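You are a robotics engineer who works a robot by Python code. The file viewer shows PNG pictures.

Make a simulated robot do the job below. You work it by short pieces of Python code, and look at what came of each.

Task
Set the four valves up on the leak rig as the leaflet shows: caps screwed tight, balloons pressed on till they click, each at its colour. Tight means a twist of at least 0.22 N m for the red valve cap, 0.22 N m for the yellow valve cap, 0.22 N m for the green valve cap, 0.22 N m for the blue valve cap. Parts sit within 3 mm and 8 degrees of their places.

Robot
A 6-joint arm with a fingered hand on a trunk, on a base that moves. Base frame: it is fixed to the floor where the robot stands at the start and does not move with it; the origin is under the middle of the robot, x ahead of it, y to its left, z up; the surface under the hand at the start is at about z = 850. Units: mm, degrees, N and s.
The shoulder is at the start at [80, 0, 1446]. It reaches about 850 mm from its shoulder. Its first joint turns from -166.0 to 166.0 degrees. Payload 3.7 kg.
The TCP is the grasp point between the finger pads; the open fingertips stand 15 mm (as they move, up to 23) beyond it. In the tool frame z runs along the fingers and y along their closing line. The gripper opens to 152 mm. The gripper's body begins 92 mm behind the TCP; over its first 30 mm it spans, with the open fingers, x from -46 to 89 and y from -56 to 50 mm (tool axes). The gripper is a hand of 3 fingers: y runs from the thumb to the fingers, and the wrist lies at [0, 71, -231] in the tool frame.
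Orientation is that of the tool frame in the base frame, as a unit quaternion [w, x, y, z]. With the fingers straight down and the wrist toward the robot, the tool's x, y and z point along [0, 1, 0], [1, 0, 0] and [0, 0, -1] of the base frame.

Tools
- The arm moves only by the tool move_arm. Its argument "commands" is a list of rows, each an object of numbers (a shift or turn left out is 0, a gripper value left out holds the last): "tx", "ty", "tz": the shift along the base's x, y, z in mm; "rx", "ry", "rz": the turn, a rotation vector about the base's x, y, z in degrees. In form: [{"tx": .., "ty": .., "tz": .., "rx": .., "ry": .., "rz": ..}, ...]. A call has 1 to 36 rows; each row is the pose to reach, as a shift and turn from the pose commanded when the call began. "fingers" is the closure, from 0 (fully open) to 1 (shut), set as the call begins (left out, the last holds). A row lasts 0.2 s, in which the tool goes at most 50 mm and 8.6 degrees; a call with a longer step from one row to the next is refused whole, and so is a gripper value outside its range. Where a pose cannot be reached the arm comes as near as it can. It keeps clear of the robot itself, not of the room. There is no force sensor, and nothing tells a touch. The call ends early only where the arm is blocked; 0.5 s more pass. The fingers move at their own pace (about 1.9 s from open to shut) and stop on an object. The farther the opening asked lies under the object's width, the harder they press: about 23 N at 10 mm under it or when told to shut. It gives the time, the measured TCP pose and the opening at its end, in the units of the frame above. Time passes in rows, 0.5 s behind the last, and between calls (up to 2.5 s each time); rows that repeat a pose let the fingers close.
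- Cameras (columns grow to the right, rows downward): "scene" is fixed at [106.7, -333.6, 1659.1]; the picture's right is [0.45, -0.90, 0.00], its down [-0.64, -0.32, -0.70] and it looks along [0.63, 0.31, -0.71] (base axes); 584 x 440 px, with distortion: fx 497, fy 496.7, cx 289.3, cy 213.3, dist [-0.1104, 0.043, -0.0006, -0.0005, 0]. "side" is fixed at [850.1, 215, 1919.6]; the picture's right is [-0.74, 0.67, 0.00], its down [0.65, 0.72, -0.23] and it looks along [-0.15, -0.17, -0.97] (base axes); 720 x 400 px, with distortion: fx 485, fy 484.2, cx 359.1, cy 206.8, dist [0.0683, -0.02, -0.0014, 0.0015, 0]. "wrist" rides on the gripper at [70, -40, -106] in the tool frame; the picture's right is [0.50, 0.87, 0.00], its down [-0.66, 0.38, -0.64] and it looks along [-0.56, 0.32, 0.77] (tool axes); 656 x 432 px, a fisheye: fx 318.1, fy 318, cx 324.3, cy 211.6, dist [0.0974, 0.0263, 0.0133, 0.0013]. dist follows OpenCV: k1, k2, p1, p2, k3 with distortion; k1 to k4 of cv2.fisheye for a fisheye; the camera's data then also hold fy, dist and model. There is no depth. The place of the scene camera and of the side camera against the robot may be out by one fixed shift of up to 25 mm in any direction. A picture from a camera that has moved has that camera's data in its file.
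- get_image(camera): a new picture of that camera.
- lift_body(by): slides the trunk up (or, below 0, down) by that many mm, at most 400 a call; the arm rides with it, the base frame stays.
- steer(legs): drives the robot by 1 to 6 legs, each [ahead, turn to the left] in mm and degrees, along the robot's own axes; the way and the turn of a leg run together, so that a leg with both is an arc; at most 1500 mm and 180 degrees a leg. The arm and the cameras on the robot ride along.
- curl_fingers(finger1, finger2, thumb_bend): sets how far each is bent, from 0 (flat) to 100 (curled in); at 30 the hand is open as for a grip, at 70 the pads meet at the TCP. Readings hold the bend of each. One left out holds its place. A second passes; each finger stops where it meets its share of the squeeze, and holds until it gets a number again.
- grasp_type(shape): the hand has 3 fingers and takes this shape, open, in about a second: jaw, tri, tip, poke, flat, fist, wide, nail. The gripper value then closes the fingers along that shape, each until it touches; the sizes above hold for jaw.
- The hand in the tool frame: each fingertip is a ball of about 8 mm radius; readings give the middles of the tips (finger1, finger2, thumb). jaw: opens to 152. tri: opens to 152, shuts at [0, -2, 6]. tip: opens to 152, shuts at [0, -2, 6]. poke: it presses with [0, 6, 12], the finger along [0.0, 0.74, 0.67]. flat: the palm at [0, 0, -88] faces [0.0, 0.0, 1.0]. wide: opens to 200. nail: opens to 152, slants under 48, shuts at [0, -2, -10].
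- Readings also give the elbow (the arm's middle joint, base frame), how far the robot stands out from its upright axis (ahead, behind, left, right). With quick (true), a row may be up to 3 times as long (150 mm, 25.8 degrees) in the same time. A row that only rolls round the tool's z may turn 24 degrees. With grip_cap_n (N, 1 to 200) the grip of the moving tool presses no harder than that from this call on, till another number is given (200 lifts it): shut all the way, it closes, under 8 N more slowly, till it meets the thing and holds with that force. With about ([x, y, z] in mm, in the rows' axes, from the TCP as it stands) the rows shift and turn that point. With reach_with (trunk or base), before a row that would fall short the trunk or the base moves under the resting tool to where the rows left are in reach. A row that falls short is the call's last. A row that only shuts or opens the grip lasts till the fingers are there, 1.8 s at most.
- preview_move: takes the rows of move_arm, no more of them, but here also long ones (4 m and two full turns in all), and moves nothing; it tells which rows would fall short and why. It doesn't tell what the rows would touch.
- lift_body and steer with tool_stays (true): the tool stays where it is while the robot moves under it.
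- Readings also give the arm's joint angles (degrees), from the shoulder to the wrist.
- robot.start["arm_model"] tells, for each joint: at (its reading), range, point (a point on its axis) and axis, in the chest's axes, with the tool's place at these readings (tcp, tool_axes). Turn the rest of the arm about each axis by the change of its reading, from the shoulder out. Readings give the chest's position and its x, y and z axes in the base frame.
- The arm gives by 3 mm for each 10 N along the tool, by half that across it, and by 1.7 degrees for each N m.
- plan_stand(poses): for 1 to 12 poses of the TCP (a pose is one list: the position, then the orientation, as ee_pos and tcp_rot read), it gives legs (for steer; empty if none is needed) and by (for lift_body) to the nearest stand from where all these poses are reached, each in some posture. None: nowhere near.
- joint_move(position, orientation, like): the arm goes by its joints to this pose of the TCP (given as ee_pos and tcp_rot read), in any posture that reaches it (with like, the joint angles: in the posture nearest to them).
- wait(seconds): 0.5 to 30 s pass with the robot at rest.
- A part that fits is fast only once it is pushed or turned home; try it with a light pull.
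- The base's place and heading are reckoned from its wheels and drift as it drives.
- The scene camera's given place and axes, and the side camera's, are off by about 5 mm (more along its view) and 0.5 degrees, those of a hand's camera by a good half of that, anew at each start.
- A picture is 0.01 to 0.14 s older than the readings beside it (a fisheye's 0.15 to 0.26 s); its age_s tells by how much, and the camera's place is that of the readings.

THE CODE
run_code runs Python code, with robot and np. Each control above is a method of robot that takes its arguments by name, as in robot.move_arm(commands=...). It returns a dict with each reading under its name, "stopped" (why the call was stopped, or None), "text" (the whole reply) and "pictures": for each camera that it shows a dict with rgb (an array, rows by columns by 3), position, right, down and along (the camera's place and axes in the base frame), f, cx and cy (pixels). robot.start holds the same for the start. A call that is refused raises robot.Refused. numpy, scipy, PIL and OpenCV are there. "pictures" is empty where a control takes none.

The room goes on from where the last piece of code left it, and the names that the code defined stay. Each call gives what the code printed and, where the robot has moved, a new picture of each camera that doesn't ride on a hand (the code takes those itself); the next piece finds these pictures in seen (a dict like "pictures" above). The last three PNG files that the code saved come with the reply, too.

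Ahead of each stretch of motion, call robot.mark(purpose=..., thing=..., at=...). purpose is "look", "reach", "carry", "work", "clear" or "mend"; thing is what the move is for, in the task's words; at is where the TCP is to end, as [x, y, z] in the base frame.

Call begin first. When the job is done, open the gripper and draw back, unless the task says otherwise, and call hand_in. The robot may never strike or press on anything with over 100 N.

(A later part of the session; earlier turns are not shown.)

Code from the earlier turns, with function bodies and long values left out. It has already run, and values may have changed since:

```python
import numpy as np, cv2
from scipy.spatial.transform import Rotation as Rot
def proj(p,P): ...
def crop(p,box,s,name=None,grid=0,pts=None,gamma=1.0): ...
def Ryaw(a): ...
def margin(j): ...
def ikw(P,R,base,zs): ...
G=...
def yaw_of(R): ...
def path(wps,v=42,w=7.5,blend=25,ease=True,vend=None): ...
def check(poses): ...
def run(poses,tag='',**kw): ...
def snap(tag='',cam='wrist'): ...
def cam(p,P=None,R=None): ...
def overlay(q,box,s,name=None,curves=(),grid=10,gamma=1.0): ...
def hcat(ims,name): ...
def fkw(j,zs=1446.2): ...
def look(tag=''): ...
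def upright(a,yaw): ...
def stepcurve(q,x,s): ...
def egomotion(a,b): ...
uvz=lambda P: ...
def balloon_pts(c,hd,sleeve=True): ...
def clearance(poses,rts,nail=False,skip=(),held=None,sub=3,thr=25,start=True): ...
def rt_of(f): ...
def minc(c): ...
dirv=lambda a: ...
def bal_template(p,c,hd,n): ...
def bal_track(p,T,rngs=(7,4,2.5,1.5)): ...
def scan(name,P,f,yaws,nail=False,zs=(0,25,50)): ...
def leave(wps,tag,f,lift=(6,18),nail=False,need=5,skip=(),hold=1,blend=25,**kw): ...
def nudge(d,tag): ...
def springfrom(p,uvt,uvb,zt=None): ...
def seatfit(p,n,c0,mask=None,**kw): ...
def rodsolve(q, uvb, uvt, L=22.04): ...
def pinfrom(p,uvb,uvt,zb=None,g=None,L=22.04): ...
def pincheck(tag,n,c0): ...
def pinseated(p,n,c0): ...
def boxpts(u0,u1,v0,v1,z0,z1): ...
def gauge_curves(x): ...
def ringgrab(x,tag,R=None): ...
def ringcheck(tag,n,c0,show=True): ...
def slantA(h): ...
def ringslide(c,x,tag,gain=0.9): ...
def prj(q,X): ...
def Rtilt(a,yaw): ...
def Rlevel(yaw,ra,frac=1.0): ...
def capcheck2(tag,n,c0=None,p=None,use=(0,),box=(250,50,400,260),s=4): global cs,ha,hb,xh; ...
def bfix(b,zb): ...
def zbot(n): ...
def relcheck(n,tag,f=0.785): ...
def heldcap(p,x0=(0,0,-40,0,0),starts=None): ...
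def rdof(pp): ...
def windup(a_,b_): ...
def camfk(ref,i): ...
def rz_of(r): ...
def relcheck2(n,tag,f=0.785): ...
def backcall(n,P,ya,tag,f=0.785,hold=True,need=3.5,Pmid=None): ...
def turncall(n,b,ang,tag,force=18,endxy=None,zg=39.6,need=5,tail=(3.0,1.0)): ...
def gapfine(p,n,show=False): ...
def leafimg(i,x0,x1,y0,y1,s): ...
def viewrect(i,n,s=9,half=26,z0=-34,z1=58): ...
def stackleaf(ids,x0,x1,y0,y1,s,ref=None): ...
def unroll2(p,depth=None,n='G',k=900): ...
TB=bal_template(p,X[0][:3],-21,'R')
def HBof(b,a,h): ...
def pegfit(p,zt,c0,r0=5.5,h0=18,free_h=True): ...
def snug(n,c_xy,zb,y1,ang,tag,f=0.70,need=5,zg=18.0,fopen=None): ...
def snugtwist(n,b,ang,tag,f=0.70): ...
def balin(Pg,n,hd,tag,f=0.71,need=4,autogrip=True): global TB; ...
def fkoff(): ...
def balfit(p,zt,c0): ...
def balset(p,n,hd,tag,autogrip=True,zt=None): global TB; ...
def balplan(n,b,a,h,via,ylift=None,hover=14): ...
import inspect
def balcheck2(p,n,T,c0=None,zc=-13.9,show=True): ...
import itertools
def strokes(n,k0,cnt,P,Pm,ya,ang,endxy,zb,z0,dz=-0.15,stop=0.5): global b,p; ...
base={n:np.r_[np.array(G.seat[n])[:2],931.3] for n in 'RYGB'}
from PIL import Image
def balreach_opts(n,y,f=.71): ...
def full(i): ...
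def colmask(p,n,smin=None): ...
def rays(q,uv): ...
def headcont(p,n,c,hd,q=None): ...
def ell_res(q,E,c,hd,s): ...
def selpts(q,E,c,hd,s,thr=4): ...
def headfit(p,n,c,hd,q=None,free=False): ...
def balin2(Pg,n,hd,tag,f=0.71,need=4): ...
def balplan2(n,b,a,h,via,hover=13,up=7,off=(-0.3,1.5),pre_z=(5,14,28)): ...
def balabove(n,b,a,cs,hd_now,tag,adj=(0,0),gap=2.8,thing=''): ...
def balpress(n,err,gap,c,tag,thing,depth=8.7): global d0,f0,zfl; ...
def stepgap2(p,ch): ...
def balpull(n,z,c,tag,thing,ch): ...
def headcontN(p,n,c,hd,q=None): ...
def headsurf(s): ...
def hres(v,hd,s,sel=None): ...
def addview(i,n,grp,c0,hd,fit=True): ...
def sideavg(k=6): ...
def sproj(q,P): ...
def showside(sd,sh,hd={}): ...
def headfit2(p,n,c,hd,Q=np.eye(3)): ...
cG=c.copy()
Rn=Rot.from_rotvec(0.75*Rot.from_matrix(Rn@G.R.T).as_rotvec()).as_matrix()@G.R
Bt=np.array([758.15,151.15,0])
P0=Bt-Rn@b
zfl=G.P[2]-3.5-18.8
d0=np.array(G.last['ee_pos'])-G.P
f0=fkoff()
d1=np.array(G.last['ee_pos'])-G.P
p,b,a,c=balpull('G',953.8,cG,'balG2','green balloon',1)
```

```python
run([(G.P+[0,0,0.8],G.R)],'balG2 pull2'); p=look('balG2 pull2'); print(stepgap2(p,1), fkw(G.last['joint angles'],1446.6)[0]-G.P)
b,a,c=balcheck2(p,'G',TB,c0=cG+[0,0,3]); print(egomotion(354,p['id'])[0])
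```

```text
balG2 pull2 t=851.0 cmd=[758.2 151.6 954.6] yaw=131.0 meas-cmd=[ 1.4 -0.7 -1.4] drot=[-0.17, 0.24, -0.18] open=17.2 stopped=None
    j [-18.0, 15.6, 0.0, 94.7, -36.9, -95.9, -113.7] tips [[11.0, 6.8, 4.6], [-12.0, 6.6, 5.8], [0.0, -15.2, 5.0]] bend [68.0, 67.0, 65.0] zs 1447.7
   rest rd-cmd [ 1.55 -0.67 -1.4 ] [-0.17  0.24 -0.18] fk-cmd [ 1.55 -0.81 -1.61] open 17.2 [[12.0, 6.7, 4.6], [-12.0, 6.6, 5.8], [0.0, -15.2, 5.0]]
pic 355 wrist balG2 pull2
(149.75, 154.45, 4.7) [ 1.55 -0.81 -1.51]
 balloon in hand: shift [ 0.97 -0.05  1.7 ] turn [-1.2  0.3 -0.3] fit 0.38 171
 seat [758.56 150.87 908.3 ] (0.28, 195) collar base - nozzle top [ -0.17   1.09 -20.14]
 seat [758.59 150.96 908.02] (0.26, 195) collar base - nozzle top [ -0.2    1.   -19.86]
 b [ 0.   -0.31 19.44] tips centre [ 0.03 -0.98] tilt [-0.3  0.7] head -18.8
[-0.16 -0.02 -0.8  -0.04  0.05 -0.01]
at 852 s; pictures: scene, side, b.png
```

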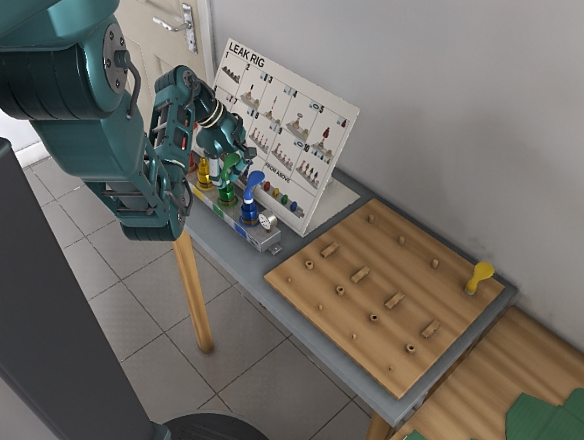

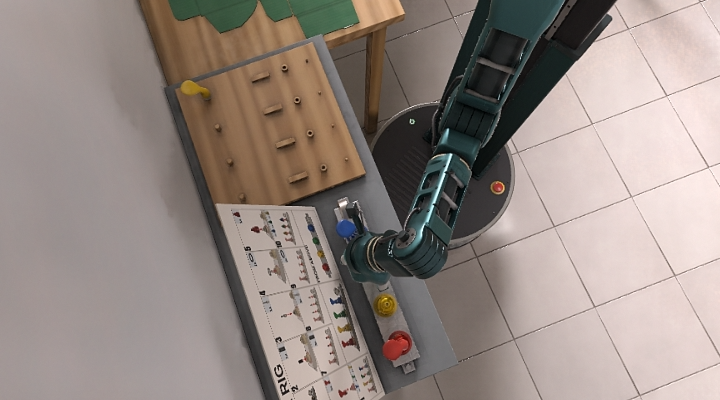

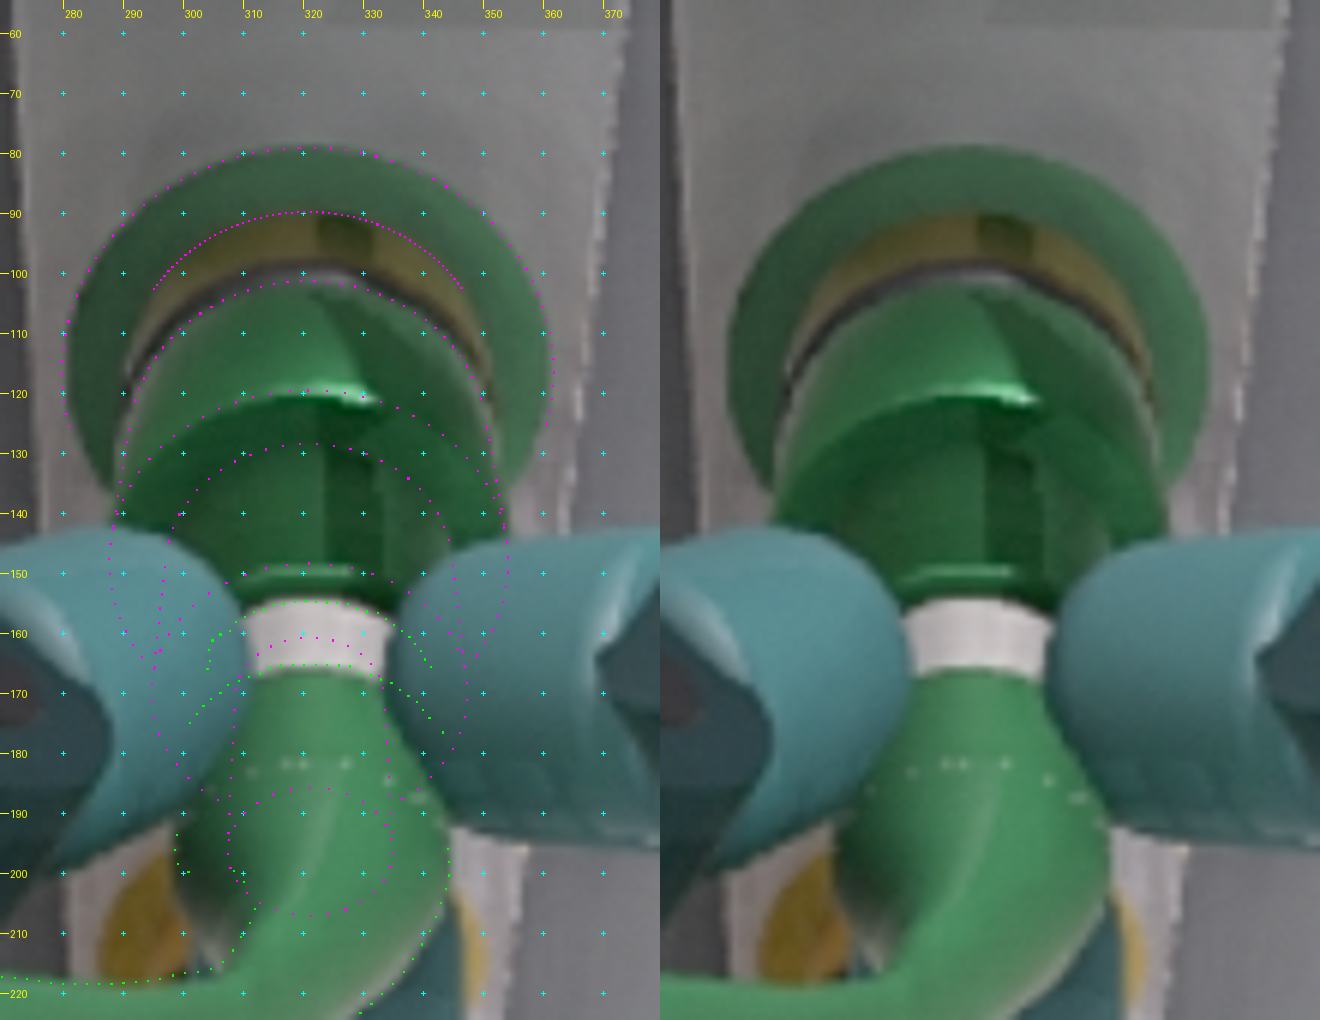

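```python
robot.mark(purpose='clear',thing='green balloon',at=[float(v) for v in np.round(G.P,1)])
r0=G.last; i0=p['id']
run([(G.P.copy(),G.R.copy())],'balG release',fingers=.69); p=snap('balG released')
print('fk',fkw(r0['joint angles'],1446.6)[0]-G.P,'->',fkw(G.last['joint angles'],1446.6)[0]-G.P,'ego',egomotion(i0,p['id'])[0],stepgap2(p,1))
hcat([crop(G.pics[i0],(260,55,390,235),5,gamma=.7),crop(p,(260,55,390,235),5,gamma=.7)],'a.png')
```

```text
balG release t=852.9 cmd=[758.2 151.6 954.6] yaw=131.0 meas-cmd=[ 0.9 -0.8 -1.2] drot=[-0.06, 0.27, 0.08] open=48.0 stopped=None
    j [-18.1, 15.7, 0.0, 94.7, -36.9, -96.1, -113.7] tips [[26.9, 14.8, 6.3], [-26.5, 15.4, 6.9], [-1.1, -30.8, 6.2]] bend [58.0, 58.0, 57.0] zs 1446.5
pic 356 wrist balG released
fk [ 1.55 -0.81 -1.51] -> [ 1.58 -0.65 -0.91] ego [ 0.24 -0.16  0.87  0.05 -0.01 -0.07] (148.35, 153.75, 5.4)
at 853 s; pictures: scene, side, a.png
```

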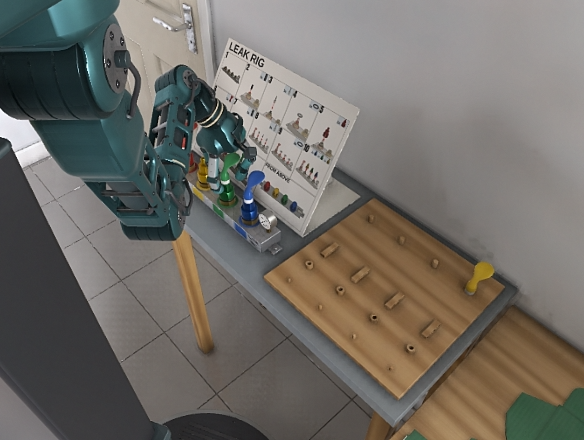

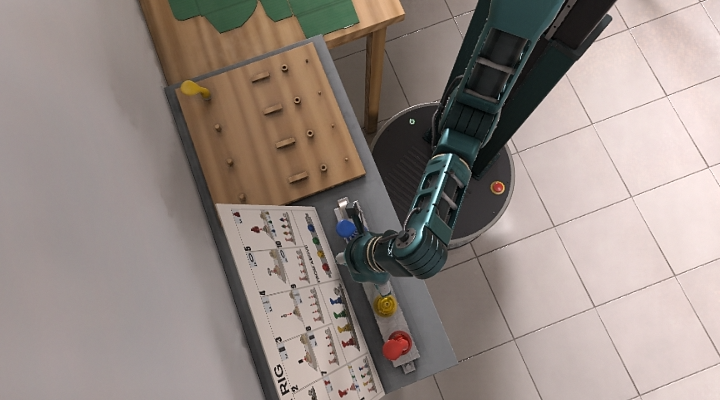

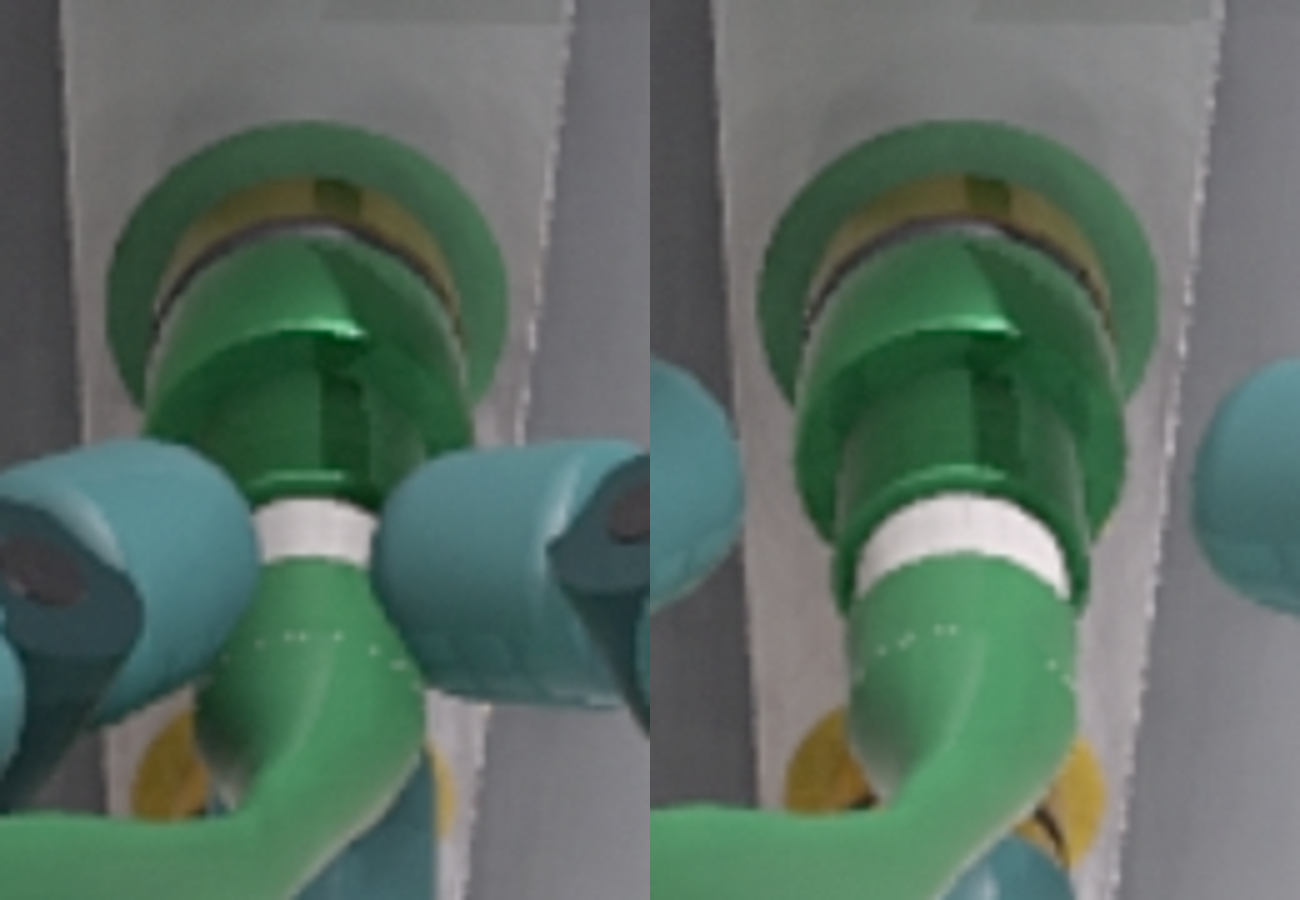

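```python
for i,ch in ((94,0),(95,0),(97,0),(98,0),(99,0),(271,0),(272,0),(273,0),(301,0),(302,0),(342,2),(343,2),(344,2),(350,1),(351,1),(353,1),(354,1),(355,1),(356,1)):
    pp=G.pics[i]; print(i,pp['tag'],round(pp['cmdP'][2],1),stepgap2(pp,ch))
hcat([crop(G.pics[i],(295,125,350,185),5,gamma=.7) for i in (94,97,99,272,302)],'a.png')
hcat([crop(G.pics[i],(295,125,350,185),5,gamma=.7) for i in (342,344,350,353,355)],'b.png')
```

```text
94 balR press 952.0 (152.6, 157.65, 5.05)
95 balR pull 958.5 (146.85, 157.25, 10.4)
97 balR press2 946.0 (153.95, 158.7, 4.75)
98 balR pull2 954.8 (152.5, 157.6, 5.1)
99 balR pull3 956.1 (152.35, 157.35, 5.0)
271 at balR2 956.4 (148.25, 153.25, 5.0)
272 grip balR2 956.4 (147.1, 151.8, 4.7)
273 pull balR off 963.9 (139.4, 153.35, 13.95)
301 balR press 3 945.3 (151.0, 155.8, 4.8)
302 balR pull 4 956.0 (149.8, 154.65, 4.85)
342 balB press 943.5 (147.65, 153.1, 5.45)
343 balB pull 954.3 (145.7, 150.45, 4.75)
344 balB pull2 956.5 (145.45, 150.35, 4.9)
350 balG press 944.2 (150.5, 155.5, 5.0)
351 balG pull 956.2 (142.95, 153.3, 10.35)
353 balG press2 942.9 (151.0, 155.75, 4.75)
354 balG2 pull 953.8 (149.75, 154.45, 4.7)
355 balG2 pull2 954.6 (149.75, 154.45, 4.7)
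356 balG released 954.6 (148.35, 153.75, 5.4)
at 853 s; pictures: a.png, b.png
```

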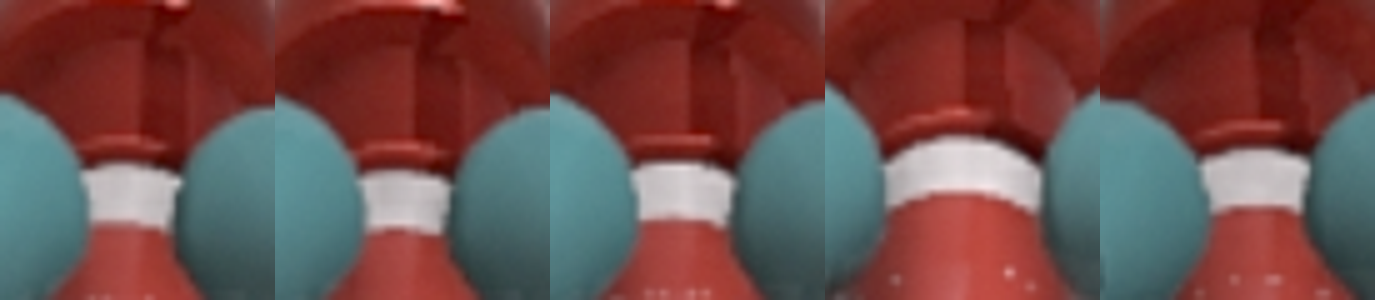

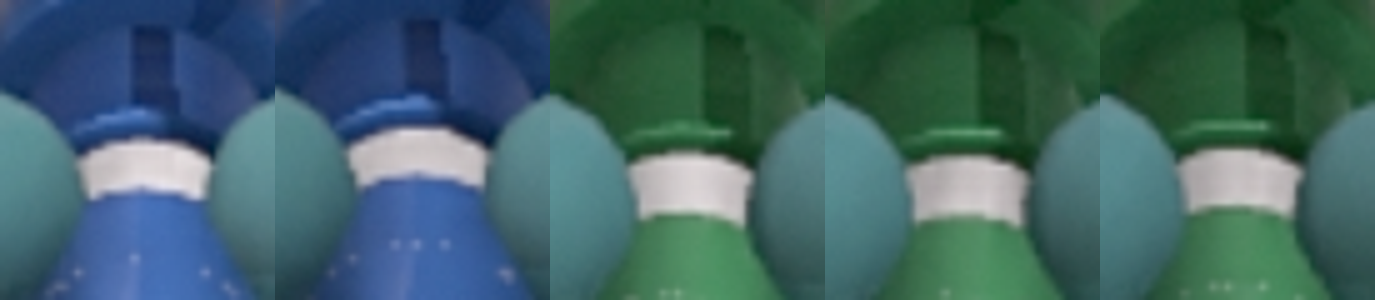

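```python
G.obs['balG']=balloon_pts(base['G'],-20)
cY=np.array(G.bal['Y'][0],float); cand=[]
pics=G.pics if not isinstance(G.pics,dict) else [G.pics[k] for k in sorted(G.pics)]
for i,pp in enumerate(pics):
    if i<3 or 'cmdP' not in pp: continue
    q=cam(pp); pts=np.array([cY,cY+22*dirv(-30)+[0,0,52],cY+42*dirv(-30)+[0,0,56]]); d=pts-q['position']
    if (d@q['along']).min()<=10 or np.linalg.norm(d[0])>330: continue
    uv=proj(q,pts)
    if (uv>12).all() and (uv[:,0]<640).all() and (uv[:,1]<420).all(): cand.append((i,pp['tag'],np.round(uv[1]),round(np.linalg.norm(d[0]))))
for c_ in cand: print(c_)
W=Image.new('RGB',(656*2,432*2))
for k,c_ in enumerate(cand[::max(1,len(cand)//4)][:4]): W.paste(full(c_[0]),((k%2)*656,(k//2)*432))
W.save('a.png')
```

```text
(135, 'at P4', array([ 65., 335.]), 280)
(136, 'P4 grip', array([ 56., 345.]), 277)
(164, 'over capY', array([196., 168.]), 249)
(165, 'at capY', array([144., 254.]), 188)
(166, 'capY grip', array([149., 249.]), 190)
at 853 s; pictures: a.png
```

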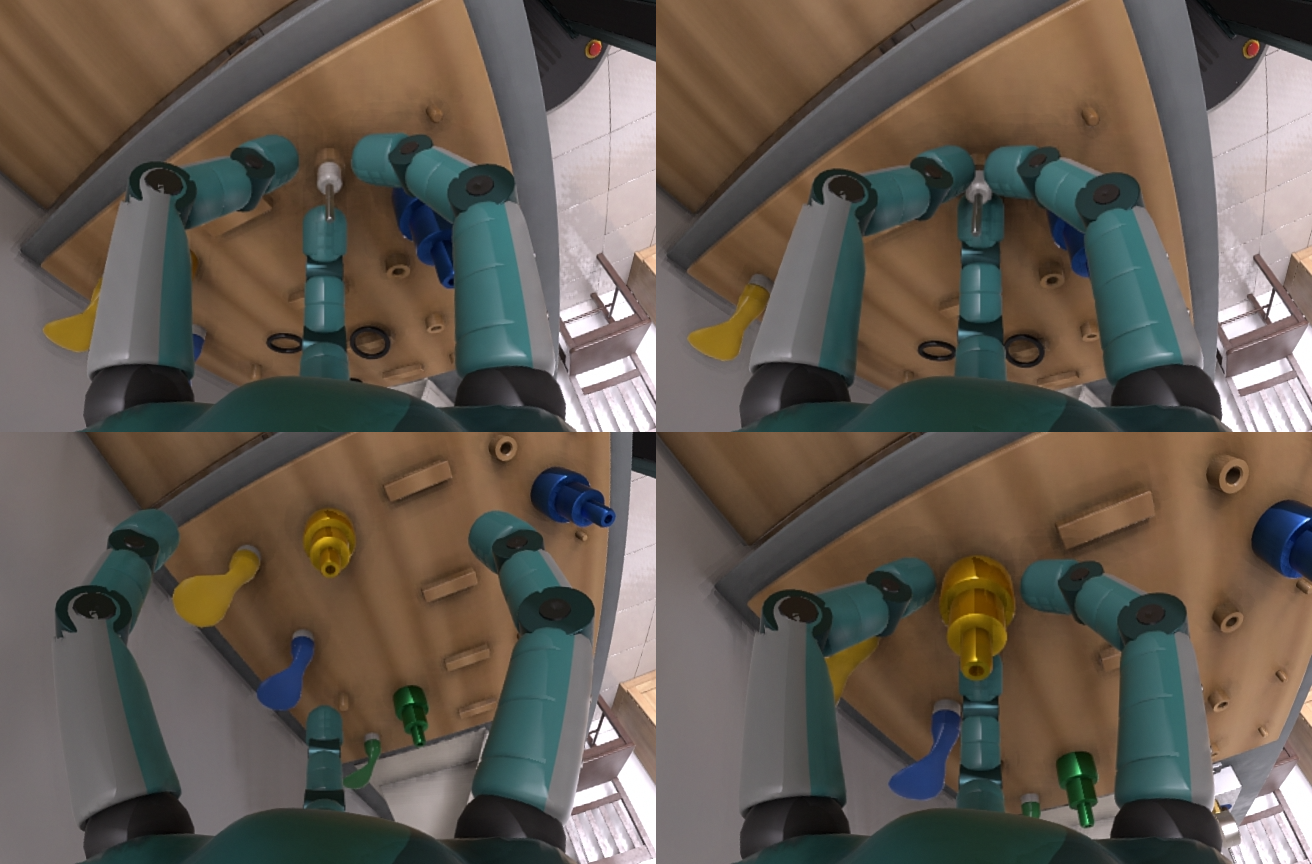

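```python
for i in (164,136):
    pp=G.pics[i]; r=pp['rd']; off=fkw(r['joint angles'],r['chest position'][2])[0]-pp['cmdP']
    Xi,e=balfit(pp,858.3-off[2],cY-[off[0]-2,off[1]+1.5,0]); print(i,Xi[:3],e,off,headfit2(pp,'Y',Xi[:3],-30))
    if i==164:
        Xb,e=balfit(pp,858.3-off[2],np.array([800.3,-319,858])-[off[0]-2,off[1]+1.5,0]); print('  blue',Xb[:3],e,headfit2(pp,'B',Xb[:3],-4))
        im=overlay(cam(pp),(160,90,340,290),5,None,[stepcurve(cam(pp),Xi,G.bs),stepcurve(cam(pp),Xb,G.bs)],gamma=.7)
hcat([im],'a.png')
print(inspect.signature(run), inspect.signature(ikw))
```

```text
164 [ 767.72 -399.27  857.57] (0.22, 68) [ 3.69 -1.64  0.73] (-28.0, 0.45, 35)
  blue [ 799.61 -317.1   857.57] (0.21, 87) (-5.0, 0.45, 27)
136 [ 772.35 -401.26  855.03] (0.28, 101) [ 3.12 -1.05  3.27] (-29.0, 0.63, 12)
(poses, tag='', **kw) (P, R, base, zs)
at 853 s; pictures: a.png
```

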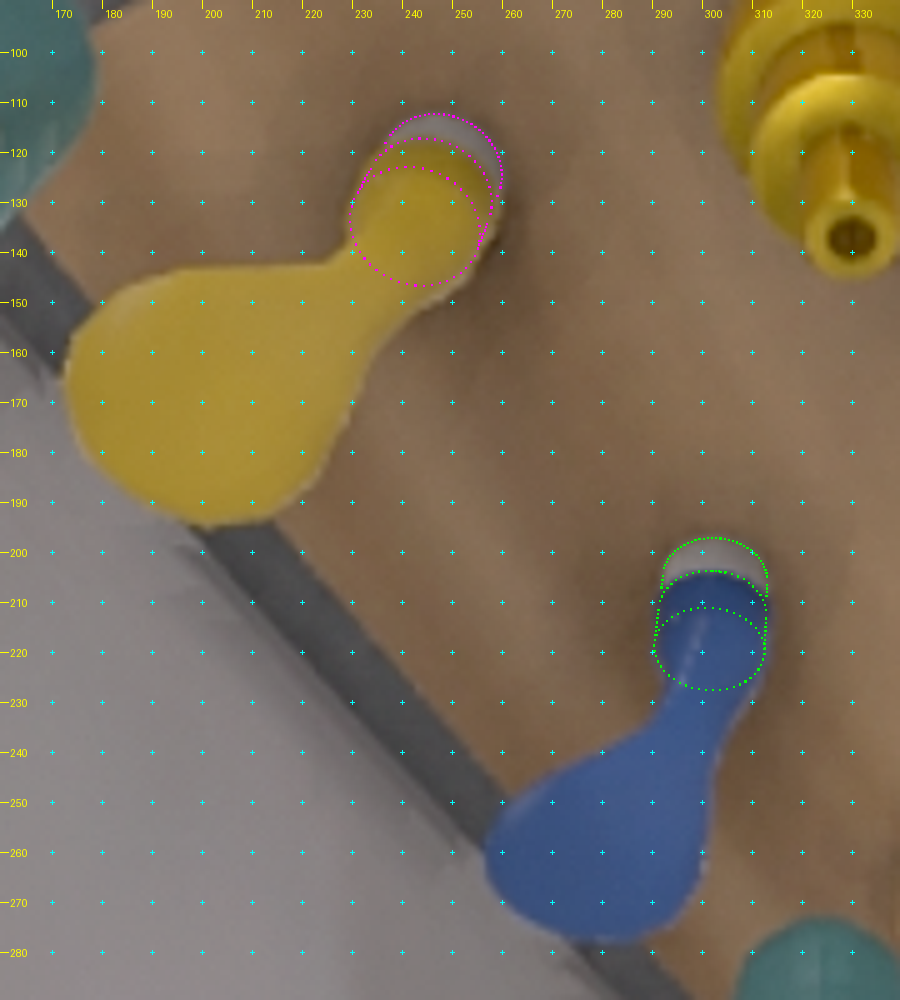

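```python
G.bal['Y']=((767.2,-400.2,857.6),-28.); G.obs['balY']=balloon_pts(G.bal['Y'][0],-28)
y=123; zs0=G.zs; G.zs=1406
for yy in (121,123): print(yy,balreach_opts('Y',yy,f=.68))
G.zs=zs0
Pg=np.array(G.bal['Y'][0])+[0,0,21.7]; Pb=Pg+33*dirv(188)+[0,0,14]
P0=G.P.copy(); R_=G.R.copy(); res=[]
for al,m,dz,(u,zz) in itertools.product((188,196,204),(40,50),(8,16),((690,985),(675,978),(705,1015))):
    W1=P0+m*dirv(al)+[0,0,dz]
    ps=path([(W1,Ryaw(132)),(np.array([u,85,zz]),Ryaw(132)),(np.array([u+5,-20,zz]),Ryaw(127)),(Pb+[-3,45,82],Ryaw(119)),(Pb+[0,0,66],Ryaw(y-1)),(Pb+[0,0,40],Ryaw(y))],blend=18)
    c_=clearance(ps,rt_of(.69),False,(),thr=18,start=True,sub=3); res.append((minc(c_),al,m,dz,u,zz,len(ps),round(check(ps).min(),1),c_,ps))
res.sort(key=lambda r:-r[0])
for r in res[:8]: print(r[:-1])
```

```text
121 [(6.3, 12.0, 6.3, 188, 34, 3), (6.3, 10.5, 6.3, 188, 30, 3), (6.0, 7.4, 6.0, 188, 26, 4), (5.1, 12.0, 5.1, 180, 34, 3), (5.0, 8.6, 5.0, 180, 30, 3), (4.7, 5.3, 4.7, 180, 26, 4)]
123 [(5.8, 12.0, 5.8, 190, 34, 0), (5.7, 10.1, 5.7, 190, 30, 1), (5.5, 6.6, 5.5, 190, 26, 1), (4.5, 11.4, 4.5, 182, 34, 1), (4.5, 6.2, 4.5, 198, 26, 1), (4.4, 6.7, 4.4, 198, 30, 1)]
(3.1, 196, 50, 16, 705, 1015, 17, np.float64(2.0), {'balG': (3.1, 'th2', 0), 'balB': (3.3, 'th3', 2), 'capG': (11.9, 'th3', 0)})
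(2.3, 188, 50, 8, 705, 1015, 17, np.float64(2.0), {'balG': (2.3, 'th2', 0), 'balB': (3.4, 'th3', 2), 'capG': (9.8, 'th3', 0)})
(1.8, 188, 50, 8, 675, 978, 17, np.float64(2.0), {'balB': (1.8, 'th2', 2), 'balG': (2.3, 'th2', 0), 'capG': (9.8, 'th3', 0), 'capB': (11.9, 'th3', 2)})
(1.5, 188, 50, 16, 675, 978, 17, np.float64(2.0), {'balG': (1.5, 'th2', 0), 'balB': (4.6, 'th2', 2), 'capG': (10.1, 'th3', 0), 'capB': (14.3, 'th3', 2)})
(1.5, 188, 50, 16, 705, 1015, 17, np.float64(2.0), {'balG': (1.5, 'th2', 0), 'balB': (5.6, 'th3', 2), 'capG': (10.1, 'th3', 0)})
(1.5, 196, 50, 16, 675, 978, 17, np.float64(2.0), {'balB': (1.5, 'th2', 2), 'balG': (3.1, 'th2', 0), 'capG': (11.9, 'th3', 0), 'capB': (12.7, 'th3', 2)})
(1.0, 188, 40, 8, 705, 1015, 17, np.float64(2.0), {'balB': (1.0, 'th3', 2), 'balG': (2.0, 'th2', 0), 'capG': (9.8, 'th3', 0)})
(1.0, 188, 40, 16, 675, 978, 17, np.float64(2.0), {'balG': (1.0, 'th2', 0), 'balB': (1.1, 'th2', 2), 'capG': (10.3, 'th3', 0), 'capB': (13.0, 'th3', 2)})
at 853 s; pictures: none, as the robot has not moved
```

```python
y=119.5; Pb=Pg+32*dirv(186)+[0,0,14]; res=[]
for al,m,dz,al2,m2,yw in itertools.product((198,204,210),(26,34),(6,14),(160,180),(14,26),(131,138)):
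    W1=P0+m*dirv(al)+[0,0,dz]; W2=W1+m2*dirv(al2)+[0,0,30]; W3=W2+[-4,-8,0]; W3[2]=1018
    ps=path([(W1,Ryaw(131)),(W2,Ryaw(yw)),(W3,Ryaw(yw)),(np.array([705,20,1018]),Ryaw(132))],blend=12)
    c_=clearance(ps,rt_of(.69),False,(),thr=18,start=True,sub=3); res.append((minc(c_),al,m,dz,al2,m2,yw,len(ps),round(check(ps).min(),1),c_,ps))
res.sort(key=lambda r:-r[0])
for r in res[:8]: print(r[:-1])
print(clearance([(P0,R_)]*2,rt_of(.69),False,(),thr=18,start=False))
```

```text
(4.8, 210, 26, 6, 160, 14, 131, 7, np.float64(6.0), {'balG': (4.8, 'th2', 0), 'capG': (8.6, 'f23', 0), 'balB': (12.5, 'th2', 1)})
(4.8, 210, 26, 6, 160, 14, 138, 7, np.float64(9.0), {'balG': (4.8, 'th2', 0), 'capG': (8.4, 'f23', 0), 'balB': (13.6, 'th2', 1)})
(4.8, 210, 26, 6, 160, 26, 131, 7, np.float64(5.0), {'balG': (4.8, 'th2', 0), 'capG': (8.4, 'f23', 0), 'balB': (11.8, 'th2', 1)})
(4.8, 210, 26, 6, 160, 26, 138, 7, np.float64(8.0), {'balG': (4.8, 'th2', 0), 'capG': (8.4, 'f23', 0), 'balB': (13.2, 'th2', 1)})
(4.8, 210, 26, 6, 180, 14, 131, 7, np.float64(6.0), {'balG': (4.8, 'th2', 0), 'capG': (8.6, 'f23', 0), 'balB': (10.2, 'th2', 1)})
(4.8, 210, 26, 6, 180, 14, 138, 7, np.float64(10.0), {'balG': (4.8, 'th2', 0), 'capG': (8.5, 'f23', 0), 'balB': (12.1, 'th2', 1)})
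(4.8, 210, 26, 6, 180, 26, 131, 7, np.float64(5.0), {'balG': (4.8, 'th2', 0), 'capG': (8.5, 'f23', 0), 'balB': (8.8, 'th2', 1)})
(4.8, 210, 26, 6, 180, 26, 138, 7, np.float64(9.0), {'balG': (4.8, 'th2', 0), 'capG': (8.5, 'f23', 0), 'balB': (10.8, 'th2', 1)})
{'balG': (5.0, 'th2', 0), 'capG': (14.8, 'th3', 0)}
at 853 s; pictures: none, as the robot has not moved
```

```python
W1=P0+28*dirv(209)+[0,0,7]; W2=W1+18*dirv(165)+[0,0,30]; W3=W2+[-4,-10,0]; W3[2]=1018
ps1=path([(W1,Ryaw(131)),(W2,Ryaw(136)),(W3,Ryaw(137)),(np.array([708,10,1018]),Ryaw(133)),(Pb+[-3,50,84],Ryaw(116)),(Pb+[0,0,68],Ryaw(y-1)),(Pb+[0,0,40],Ryaw(y))],blend=12)
c_=clearance(ps1,rt_of(.69),False,(),thr=18,start=True,sub=4); m=check(ps1); print(len(ps1),c_,m); assert minc(c_)>=4.5 and m.min()>=3
print(clearance([(Pb+[0,0,z],Ryaw(y)) for z in (40,20,0)],rt_of(.69),False,(),thr=20,start=False,sub=4),margin(ikw(Pb,Ryaw(y),G.base,1406.6)))
robot.mark(purpose='reach',thing='yellow balloon',at=[float(v) for v in np.round(Pg,1)])
run(ps1,'leave balG, to balY',fingers=.69)
r0=G.last; off0=np.array(r0['ee_pos'])-G.P
assert r0['stopped'] is None and np.abs(off0).max()<7
r=robot.lift_body(by=-40); G.last=r; print(r['text'][:600])
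G.P=G.P-[0,0,40]; G.zs=G.zs-40
p=look('beside balY'); q=cam(p)
zt=858.3-fkoff()[2]; X,e2=balfit(p,zt,Pg); print(X,e2)
try: print('head',headfit2(p,'Y',X[:3],-28))
except Exception as ex: print(repr(ex))
hcat([overlay(q,(160,60,400,330),4,None,[stepcurve(q,X,G.bs),balloon_pts(X[:3],-28,False)],gamma=.7)],'a.png')
```

```text
17 {'balG': (4.6, 'th2', 0), 'capG': (8.5, 'f23', 0), 'balB': (11.6, 'th2', 1)} [16. 12.  9. 11. 13. 16. 19. 22. 20. 17. 15. 14. 13. 13. 10.  8.  8.]
{'balY': (11.1, 'f23', 1)} 7.781099683642196
leave balG, to balY t=856.9 cmd=[ 735.4 -403.5  933.3] yaw=119.5 meas-cmd=[1.2 0.  0.4] drot=[0.08, 0.14, -0.07] open=48.3 stopped=None
    j [55.6, 38.1, 0.0, 51.8, -10.5, -51.3, -163.7] tips [[27.3, 16.2, 4.8], [-26.5, 15.4, 6.9], [-1.1, -30.8, 6.2]] bend [58.0, 58.0, 57.0] zs 1446.5
t: 858.0
ee_pos: [735.8, -403.4, 893.7]
tcp_rot: [-0.001, -0.254, 0.967, 0.001]
opening: 48.3
shape: tri
bend: [58.0, 58.0, 57.0]
fingertips: [[27.3, 16.2, 4.8], [-26.5, 15.4, 6.9], [-1.1, -30.8, 6.2]]
joint angles: [55.6, 38.1, 0.0, 52.3, -10.5, -51.7, -163.8]
elbow: [527.2, -145.8, 1160.5]
trunk travel left (down, up): [-766.0, 74.0]
robot x, y, heading: [290.6, 19.1, 7.6]
stands out: [441.0, 268.0, 304.0, 567.0]
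chest position: [288.4, 19.0, 1406.2]
chest axes: [[0.9912, 0.1327, 0.0002], [-0.1327, 0.9912, -0.0001], [-0.0002, 0.0, 1.0]]
   rest rd-cmd [ 0.62 -0.06  0.1 ] [ 0.08  0.14 -0.07] fk-cmd [2.39 0.9  1.65] open 48.3 [[27.3, 16.2, 4.8], [-26.5, 15.4, 6.9], [-1.1, -30.8, 6.2]]
pic 357 wrist beside balY
[ 769.11 -400.52  856.65    0.      0.  ] (0.37, 65)
head (-27.7, 0.51, 21)
at 858 s; pictures: scene, side, a.png
```

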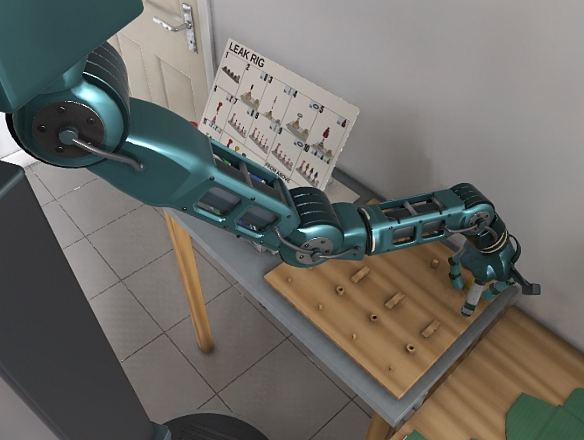

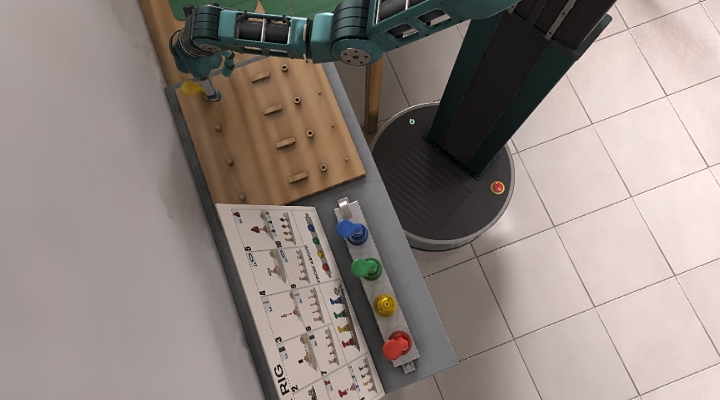

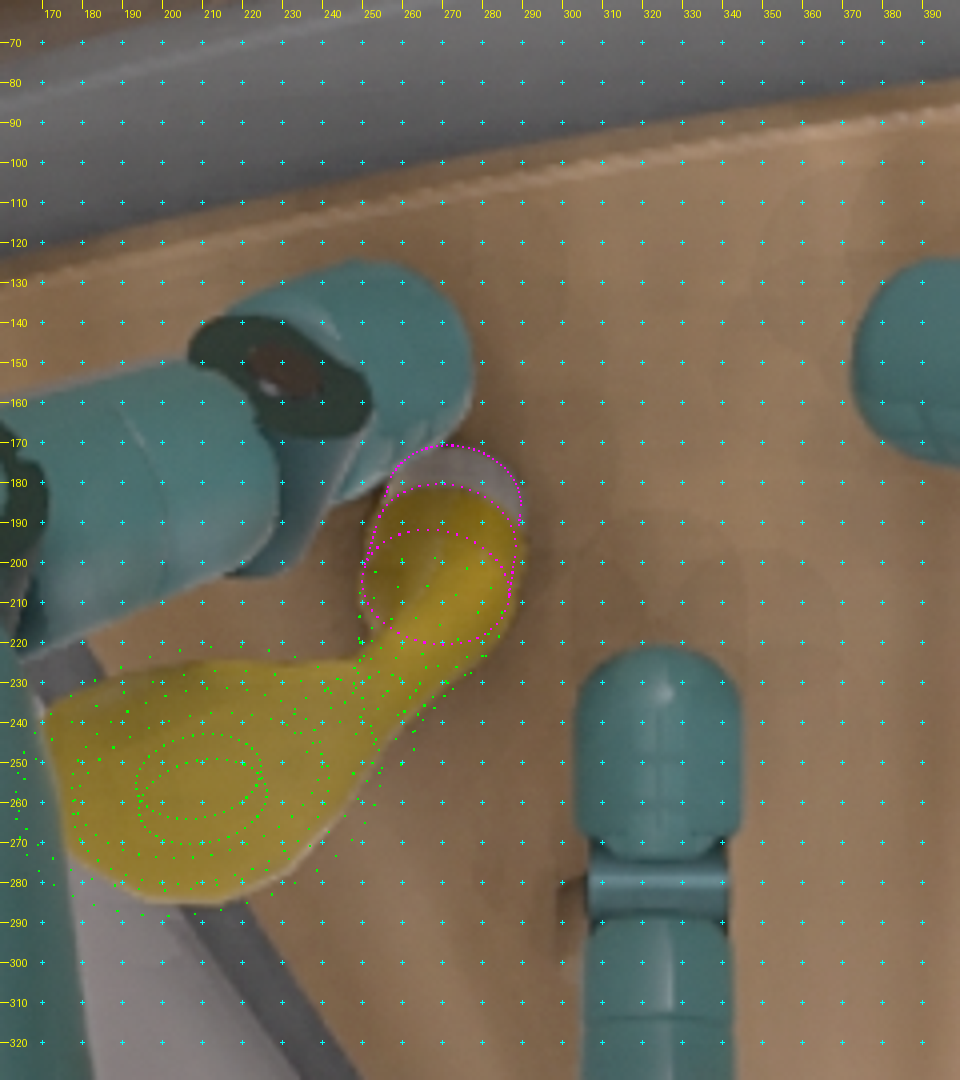

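```python
Pg=np.array([768.0,-399.8,879.4]); G.obs['balY']=balloon_pts([768.3,-400,857.6],-28)
P0=G.P.copy(); d=Pg-P0; y1=123
S=([.04,.04,.2],[.2,.2,.5],[.5,.5,.78],[.8,.8,.95],[.95,.95,1],[1,1,1])
rows=[(P0+d*s_,Ryaw(119.5+(y1-119.5)*s_[0])) for s_ in S]
c_=clearance(rows,rt_of(.69),False,(),thr=16); print(c_,check(rows)); assert minc(c_)>=4 and check(rows).min()>=3
run(rows,'at balY',fingers=.69); p=look('at balY'); p,c,r_=balset(p,'Y',-28,'at balY')
if r_: b,a,h=r_[:3]; print(b,a,h)
print(headfit2(G.pics[358],'Y',c,-28))
```

```text
{'balY': (5.1, 'th2', 4)} [8. 8. 8. 9. 9. 9.]
at balY t=860.3 cmd=[ 768.  -399.8  879.4] yaw=123.0 meas-cmd=[1.  0.4 3.2] drot=[0.12, 0.39, -0.12] open=48.3 stopped=None
    j [53.0, 44.9, 0.0, 36.2, -11.3, -42.5, -162.7] tips [[27.3, 16.2, 4.8], [-26.5, 15.4, 6.9], [-1.1, -30.8, 6.2]] bend [58.0, 58.0, 57.0] zs 1406.2
   rest rd-cmd [1.  0.5 3.1] [ 0.12  0.39 -0.12] fk-cmd [2.31 2.6  2.9 ] open 48.3 [[27.3, 16.2, 4.8], [-26.5, 15.4, 6.9], [-1.1, -30.8, 6.2]]
pic 358 wrist at balY
[ 768.76 -402.23  855.4 ] (0.25, 65) base in tool [ 0.68 -2.45 24.  ]
template 167
(-26.7, 0.42, 32)
at 861 s; pictures: scene, side, a.png
```

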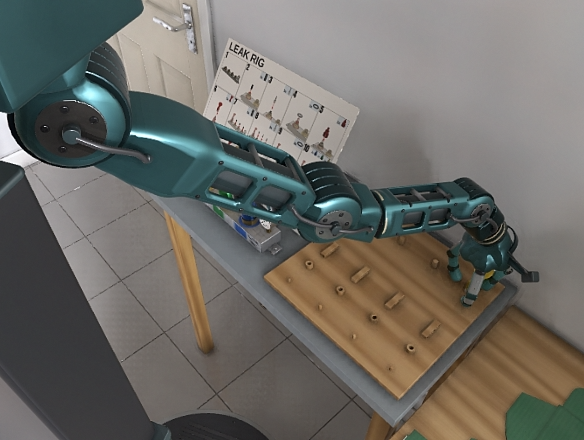

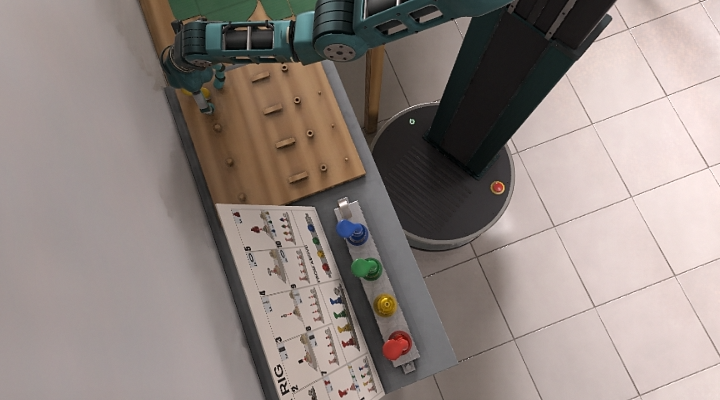

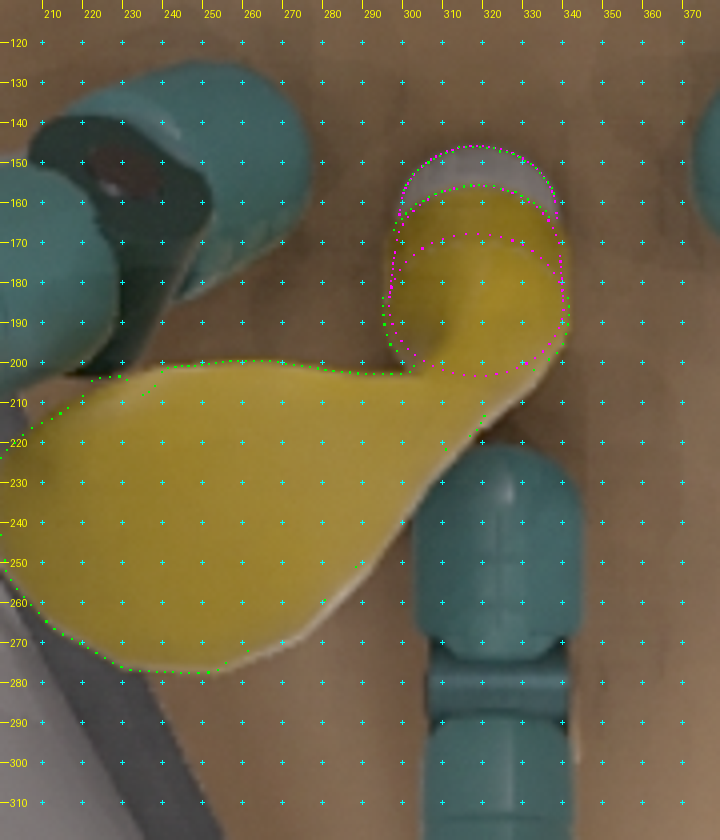

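```python
run([(np.array([768.7,-401.9,877.2]),G.R)],'at balY set',fingers=.69); p=look('at balY set'); pY0=p
p,cYb,r_=balset(p,'Y',-27.3,'at balY')
if r_: b,a,h=r_[:3]; print(b,a,h)
print(headfit2(pY0,'Y',cYb,-28))
```

```text
at balY set t=861.3 cmd=[ 768.7 -401.9  877.2] yaw=123.0 meas-cmd=[1.1 1.2 0. ] drot=[0.26, 0.32, -0.12] open=48.3 stopped=None
    j [53.2, 46.3, 0.0, 32.6, -11.6, -40.4, -162.3] tips [[27.3, 16.2, 4.8], [-26.5, 15.4, 6.9], [-1.1, -30.8, 6.2]] bend [58.0, 58.0, 57.0] zs 1406.2
   rest rd-cmd [1.1 1.2 0.3] [ 0.15  0.28 -0.01] fk-cmd [1.73 1.54 2.46] open 48.3 [[27.3, 16.2, 4.8], [-26.5, 15.4, 6.9], [-1.1, -30.8, 6.2]]
pic 359 wrist at balY set
[ 769.28 -401.34  855.84] (0.33, 64) base in tool [-0.79  0.15 21.36]
template 172
at balY grip t=863.7 cmd=[ 768.7 -401.9  877.2] yaw=123.0 meas-cmd=[1.1 1.1 0.3] drot=[0.15, 0.28, -0.01] open=16.1 stopped=None
    j [53.2, 46.2, 0.0, 32.7, -11.6, -40.4, -162.3] tips [[12.4, 6.8, 5.7], [-13.6, 8.1, 5.6], [-0.5, -15.2, 6.0]] bend [67.0, 66.0, 65.0] zs 1406.2
   rest rd-cmd [1.1 1.3 0.3] [ 0.15  0.28 -0.01] fk-cmd [1.99 1.81 2.44] open 15.5 [[11.6, 6.5, 4.6], [-13.6, 8.1, 5.6], [-0.5, -15.2, 6.0]]
pic 360 wrist at balY grip
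 balloon in hand: shift [-0.07  0.25  0.82] turn [-1.5 -0.  -3.2] fit 0.28 127
[-0.64  0.06 20.54] [ 0.01 -0.02  1.  ] [-0.45 -0.89 -0.01]
(-26.7, 0.45, 33)
at 864 s; pictures: scene, side, a.png
```

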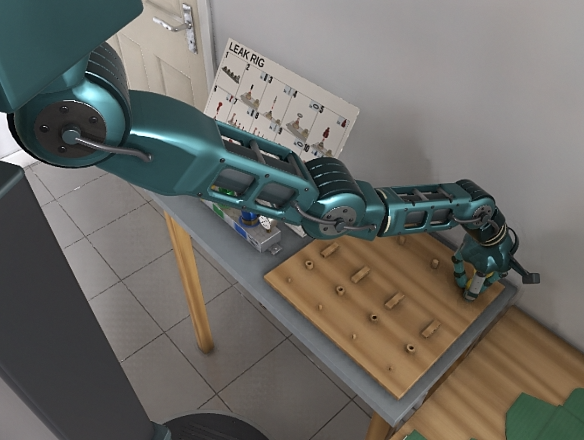

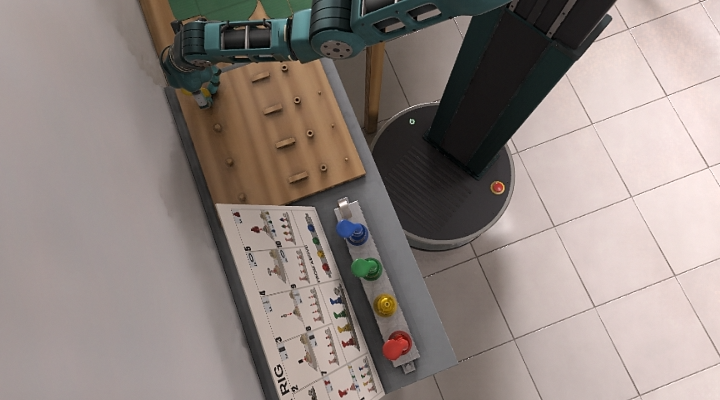

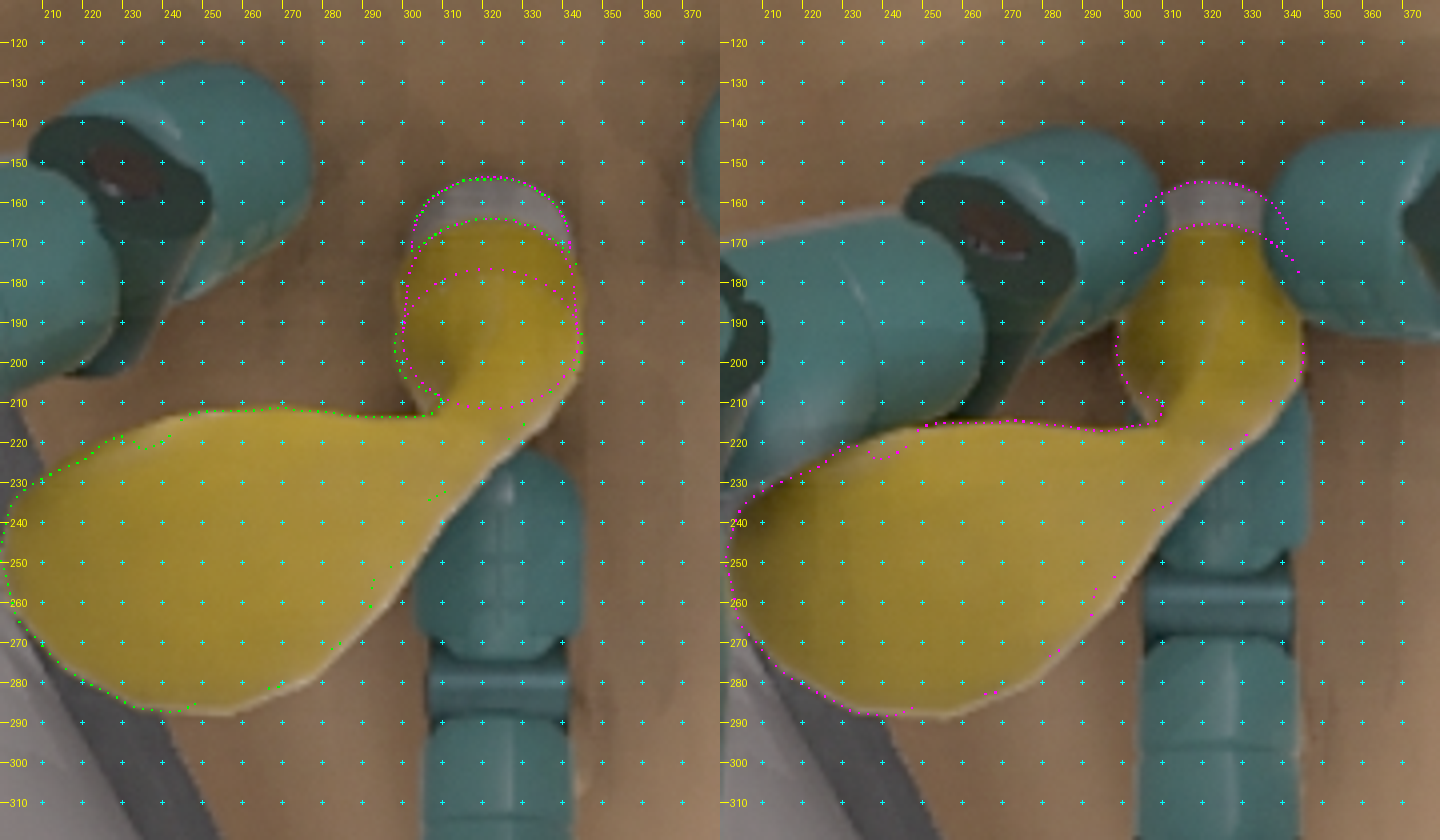

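```python
TBy=TB; TBg=bal_template(G.pics[346],np.array([860.13,-154.77,858.15]),-16.5,'G')
rg=bal_track(p,TBg); print(rg[:3],np.degrees(np.arctan2(*(G.R@rg[2])[1::-1])),np.degrees(np.arctan2(*(G.R@h)[1::-1])))
b=(b+rg[0])/2; a=(a+rg[1])/2; h=(h+rg[2])/2
G.obs.pop('balY',None)
Pk,zk=G.P.copy(),G.zs; G.P=Pk+[0,0,40]; G.zs=zk+40
ps,c_,yY=balplan2('Y',b,a,h,lambda P0,Ph,y:[(P0+[-2,14,30],Ryaw(120)),(np.array([748,-200,1000.]),Ryaw(127)),(np.array([735,20,1032.]),Ryaw(136)),(np.array([762,150,1034.]),Ryaw(136)),(Ph+[-2,-5,47],Ryaw(y+3))],off=(-0.5,1.0),pre_z=())
G.P,G.zs=Pk,zk
assert minc(c_)>=7 and check([(Pk+[0,0,0],G.R)]).min()>=3
print(np.round(ps[-1][0],1))
```

```text
balloon in hand: shift [1.12 0.98 0.08] turn [-0.9 -0.  -1.1] fit 0.32 181
(array([-0.93,  0.34, 21.07]), array([ 0.01, -0.01,  1.  ]), array([-0.49, -0.87, -0.  ])) -27.625348005480813 -30.477702992646094
place yaw 131.1 19 {'capY': (12.3, 'held', 18)} [10. 11. 11. 12. 13. 14. 16. 18. 21. 19. 16. 13. 11. 10.  9.  9. 10. 13. 15.]
[786.5 225.3 985.3]
at 864 s; pictures: none, as the robot has not moved
```

```python
robot.mark(purpose='carry',thing='yellow balloon',at=[float(v) for v in np.round(ps[-1][0],1)])
r=robot.lift_body(by=40); G.last=r; G.P=G.P+[0,0,40]; G.zs=G.zs+40; print(np.array(r['ee_pos'])-G.P,r['opening'],r['chest position'],r['stopped'])
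assert np.abs(np.array(r['ee_pos'])-G.P).max()<6 and r['opening']>9
run(ps,'carry balY',fingers=1.0,grip_cap_n=23)
p=look('balY hover')
print('own template'); b1,a1,c=balcheck2(p,'Y',TBy,c0=G.seat['Y']+[0,0,1.5])
print('green template'); b2,a2,c=balcheck2(p,'Y',TBg,c0=G.seat['Y']+[0,0,1.5])
rg=bal_track(p,TBg); hcat([overlay(rg[3],(190,130,380,320),4,None,[rg[4]],gamma=.7)],'a.png')
```

```text
[1.  1.3 2. ] 15.5 [289.1, 19.0, 1445.9] None
carry balY t=869.7 cmd=[786.5 225.3 985.3] yaw=131.1 meas-cmd=[ 1.1 -0.5  0.5] drot=[0.01, 0.25, -0.08] open=15.6 stopped=None
    j [-25.6, 27.6, 0.0, 82.7, -39.2, -100.5, -108.4] tips [[10.2, 5.3, 5.4], [-13.0, 7.6, 5.9], [0.2, -15.0, 5.6]] bend [68.0, 67.0, 66.0] zs 1445.9
   rest rd-cmd [ 0.83 -0.8   0.82] [ 0.01  0.25 -0.08] fk-cmd [0.4  1.18 0.21] open 14.9 [[10.2, 5.3, 5.4], [-13.0, 7.6, 5.9], [0.2, -15.0, 5.6]]
pic 361 wrist balY hover
own template
 balloon in hand: shift [0.73 0.66 0.67] turn [-2.2  0.8 -4.5] fit 0.32 120
 seat [787.37 223.86 905.  ] (0.31, 284) collar base - nozzle top [ 0.06  2.67 12.63]
 seat [787.37 223.84 905.07] (0.32, 285) collar base - nozzle top [ 0.06  2.69 12.56]
 b [-1.27 -0.04 20.68] tips centre [-2.16 -1.22] tilt [-0.6 -1. ] head -23.7
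green template
 balloon in hand: shift [1.7  1.47 0.07] turn [-1.3  0.9 -0.8] fit 0.35 165
 seat [787.37 223.86 905.  ] (0.31, 284) collar base - nozzle top [-0.11  3.12 12.23]
 seat [787.37 223.84 905.07] (0.32, 285) collar base - nozzle top [-0.11  3.14 12.16]
 b [-1.43  0.4  21.08] tips centre [-2.16 -1.22] tilt [-1.1 -0. ] head -19.3
 balloon in hand: shift [1.7  1.49 0.06] turn [-1.3  1.  -0.8] fit 0.34 166
at 870 s; pictures: scene, side, b.png, a.png
```

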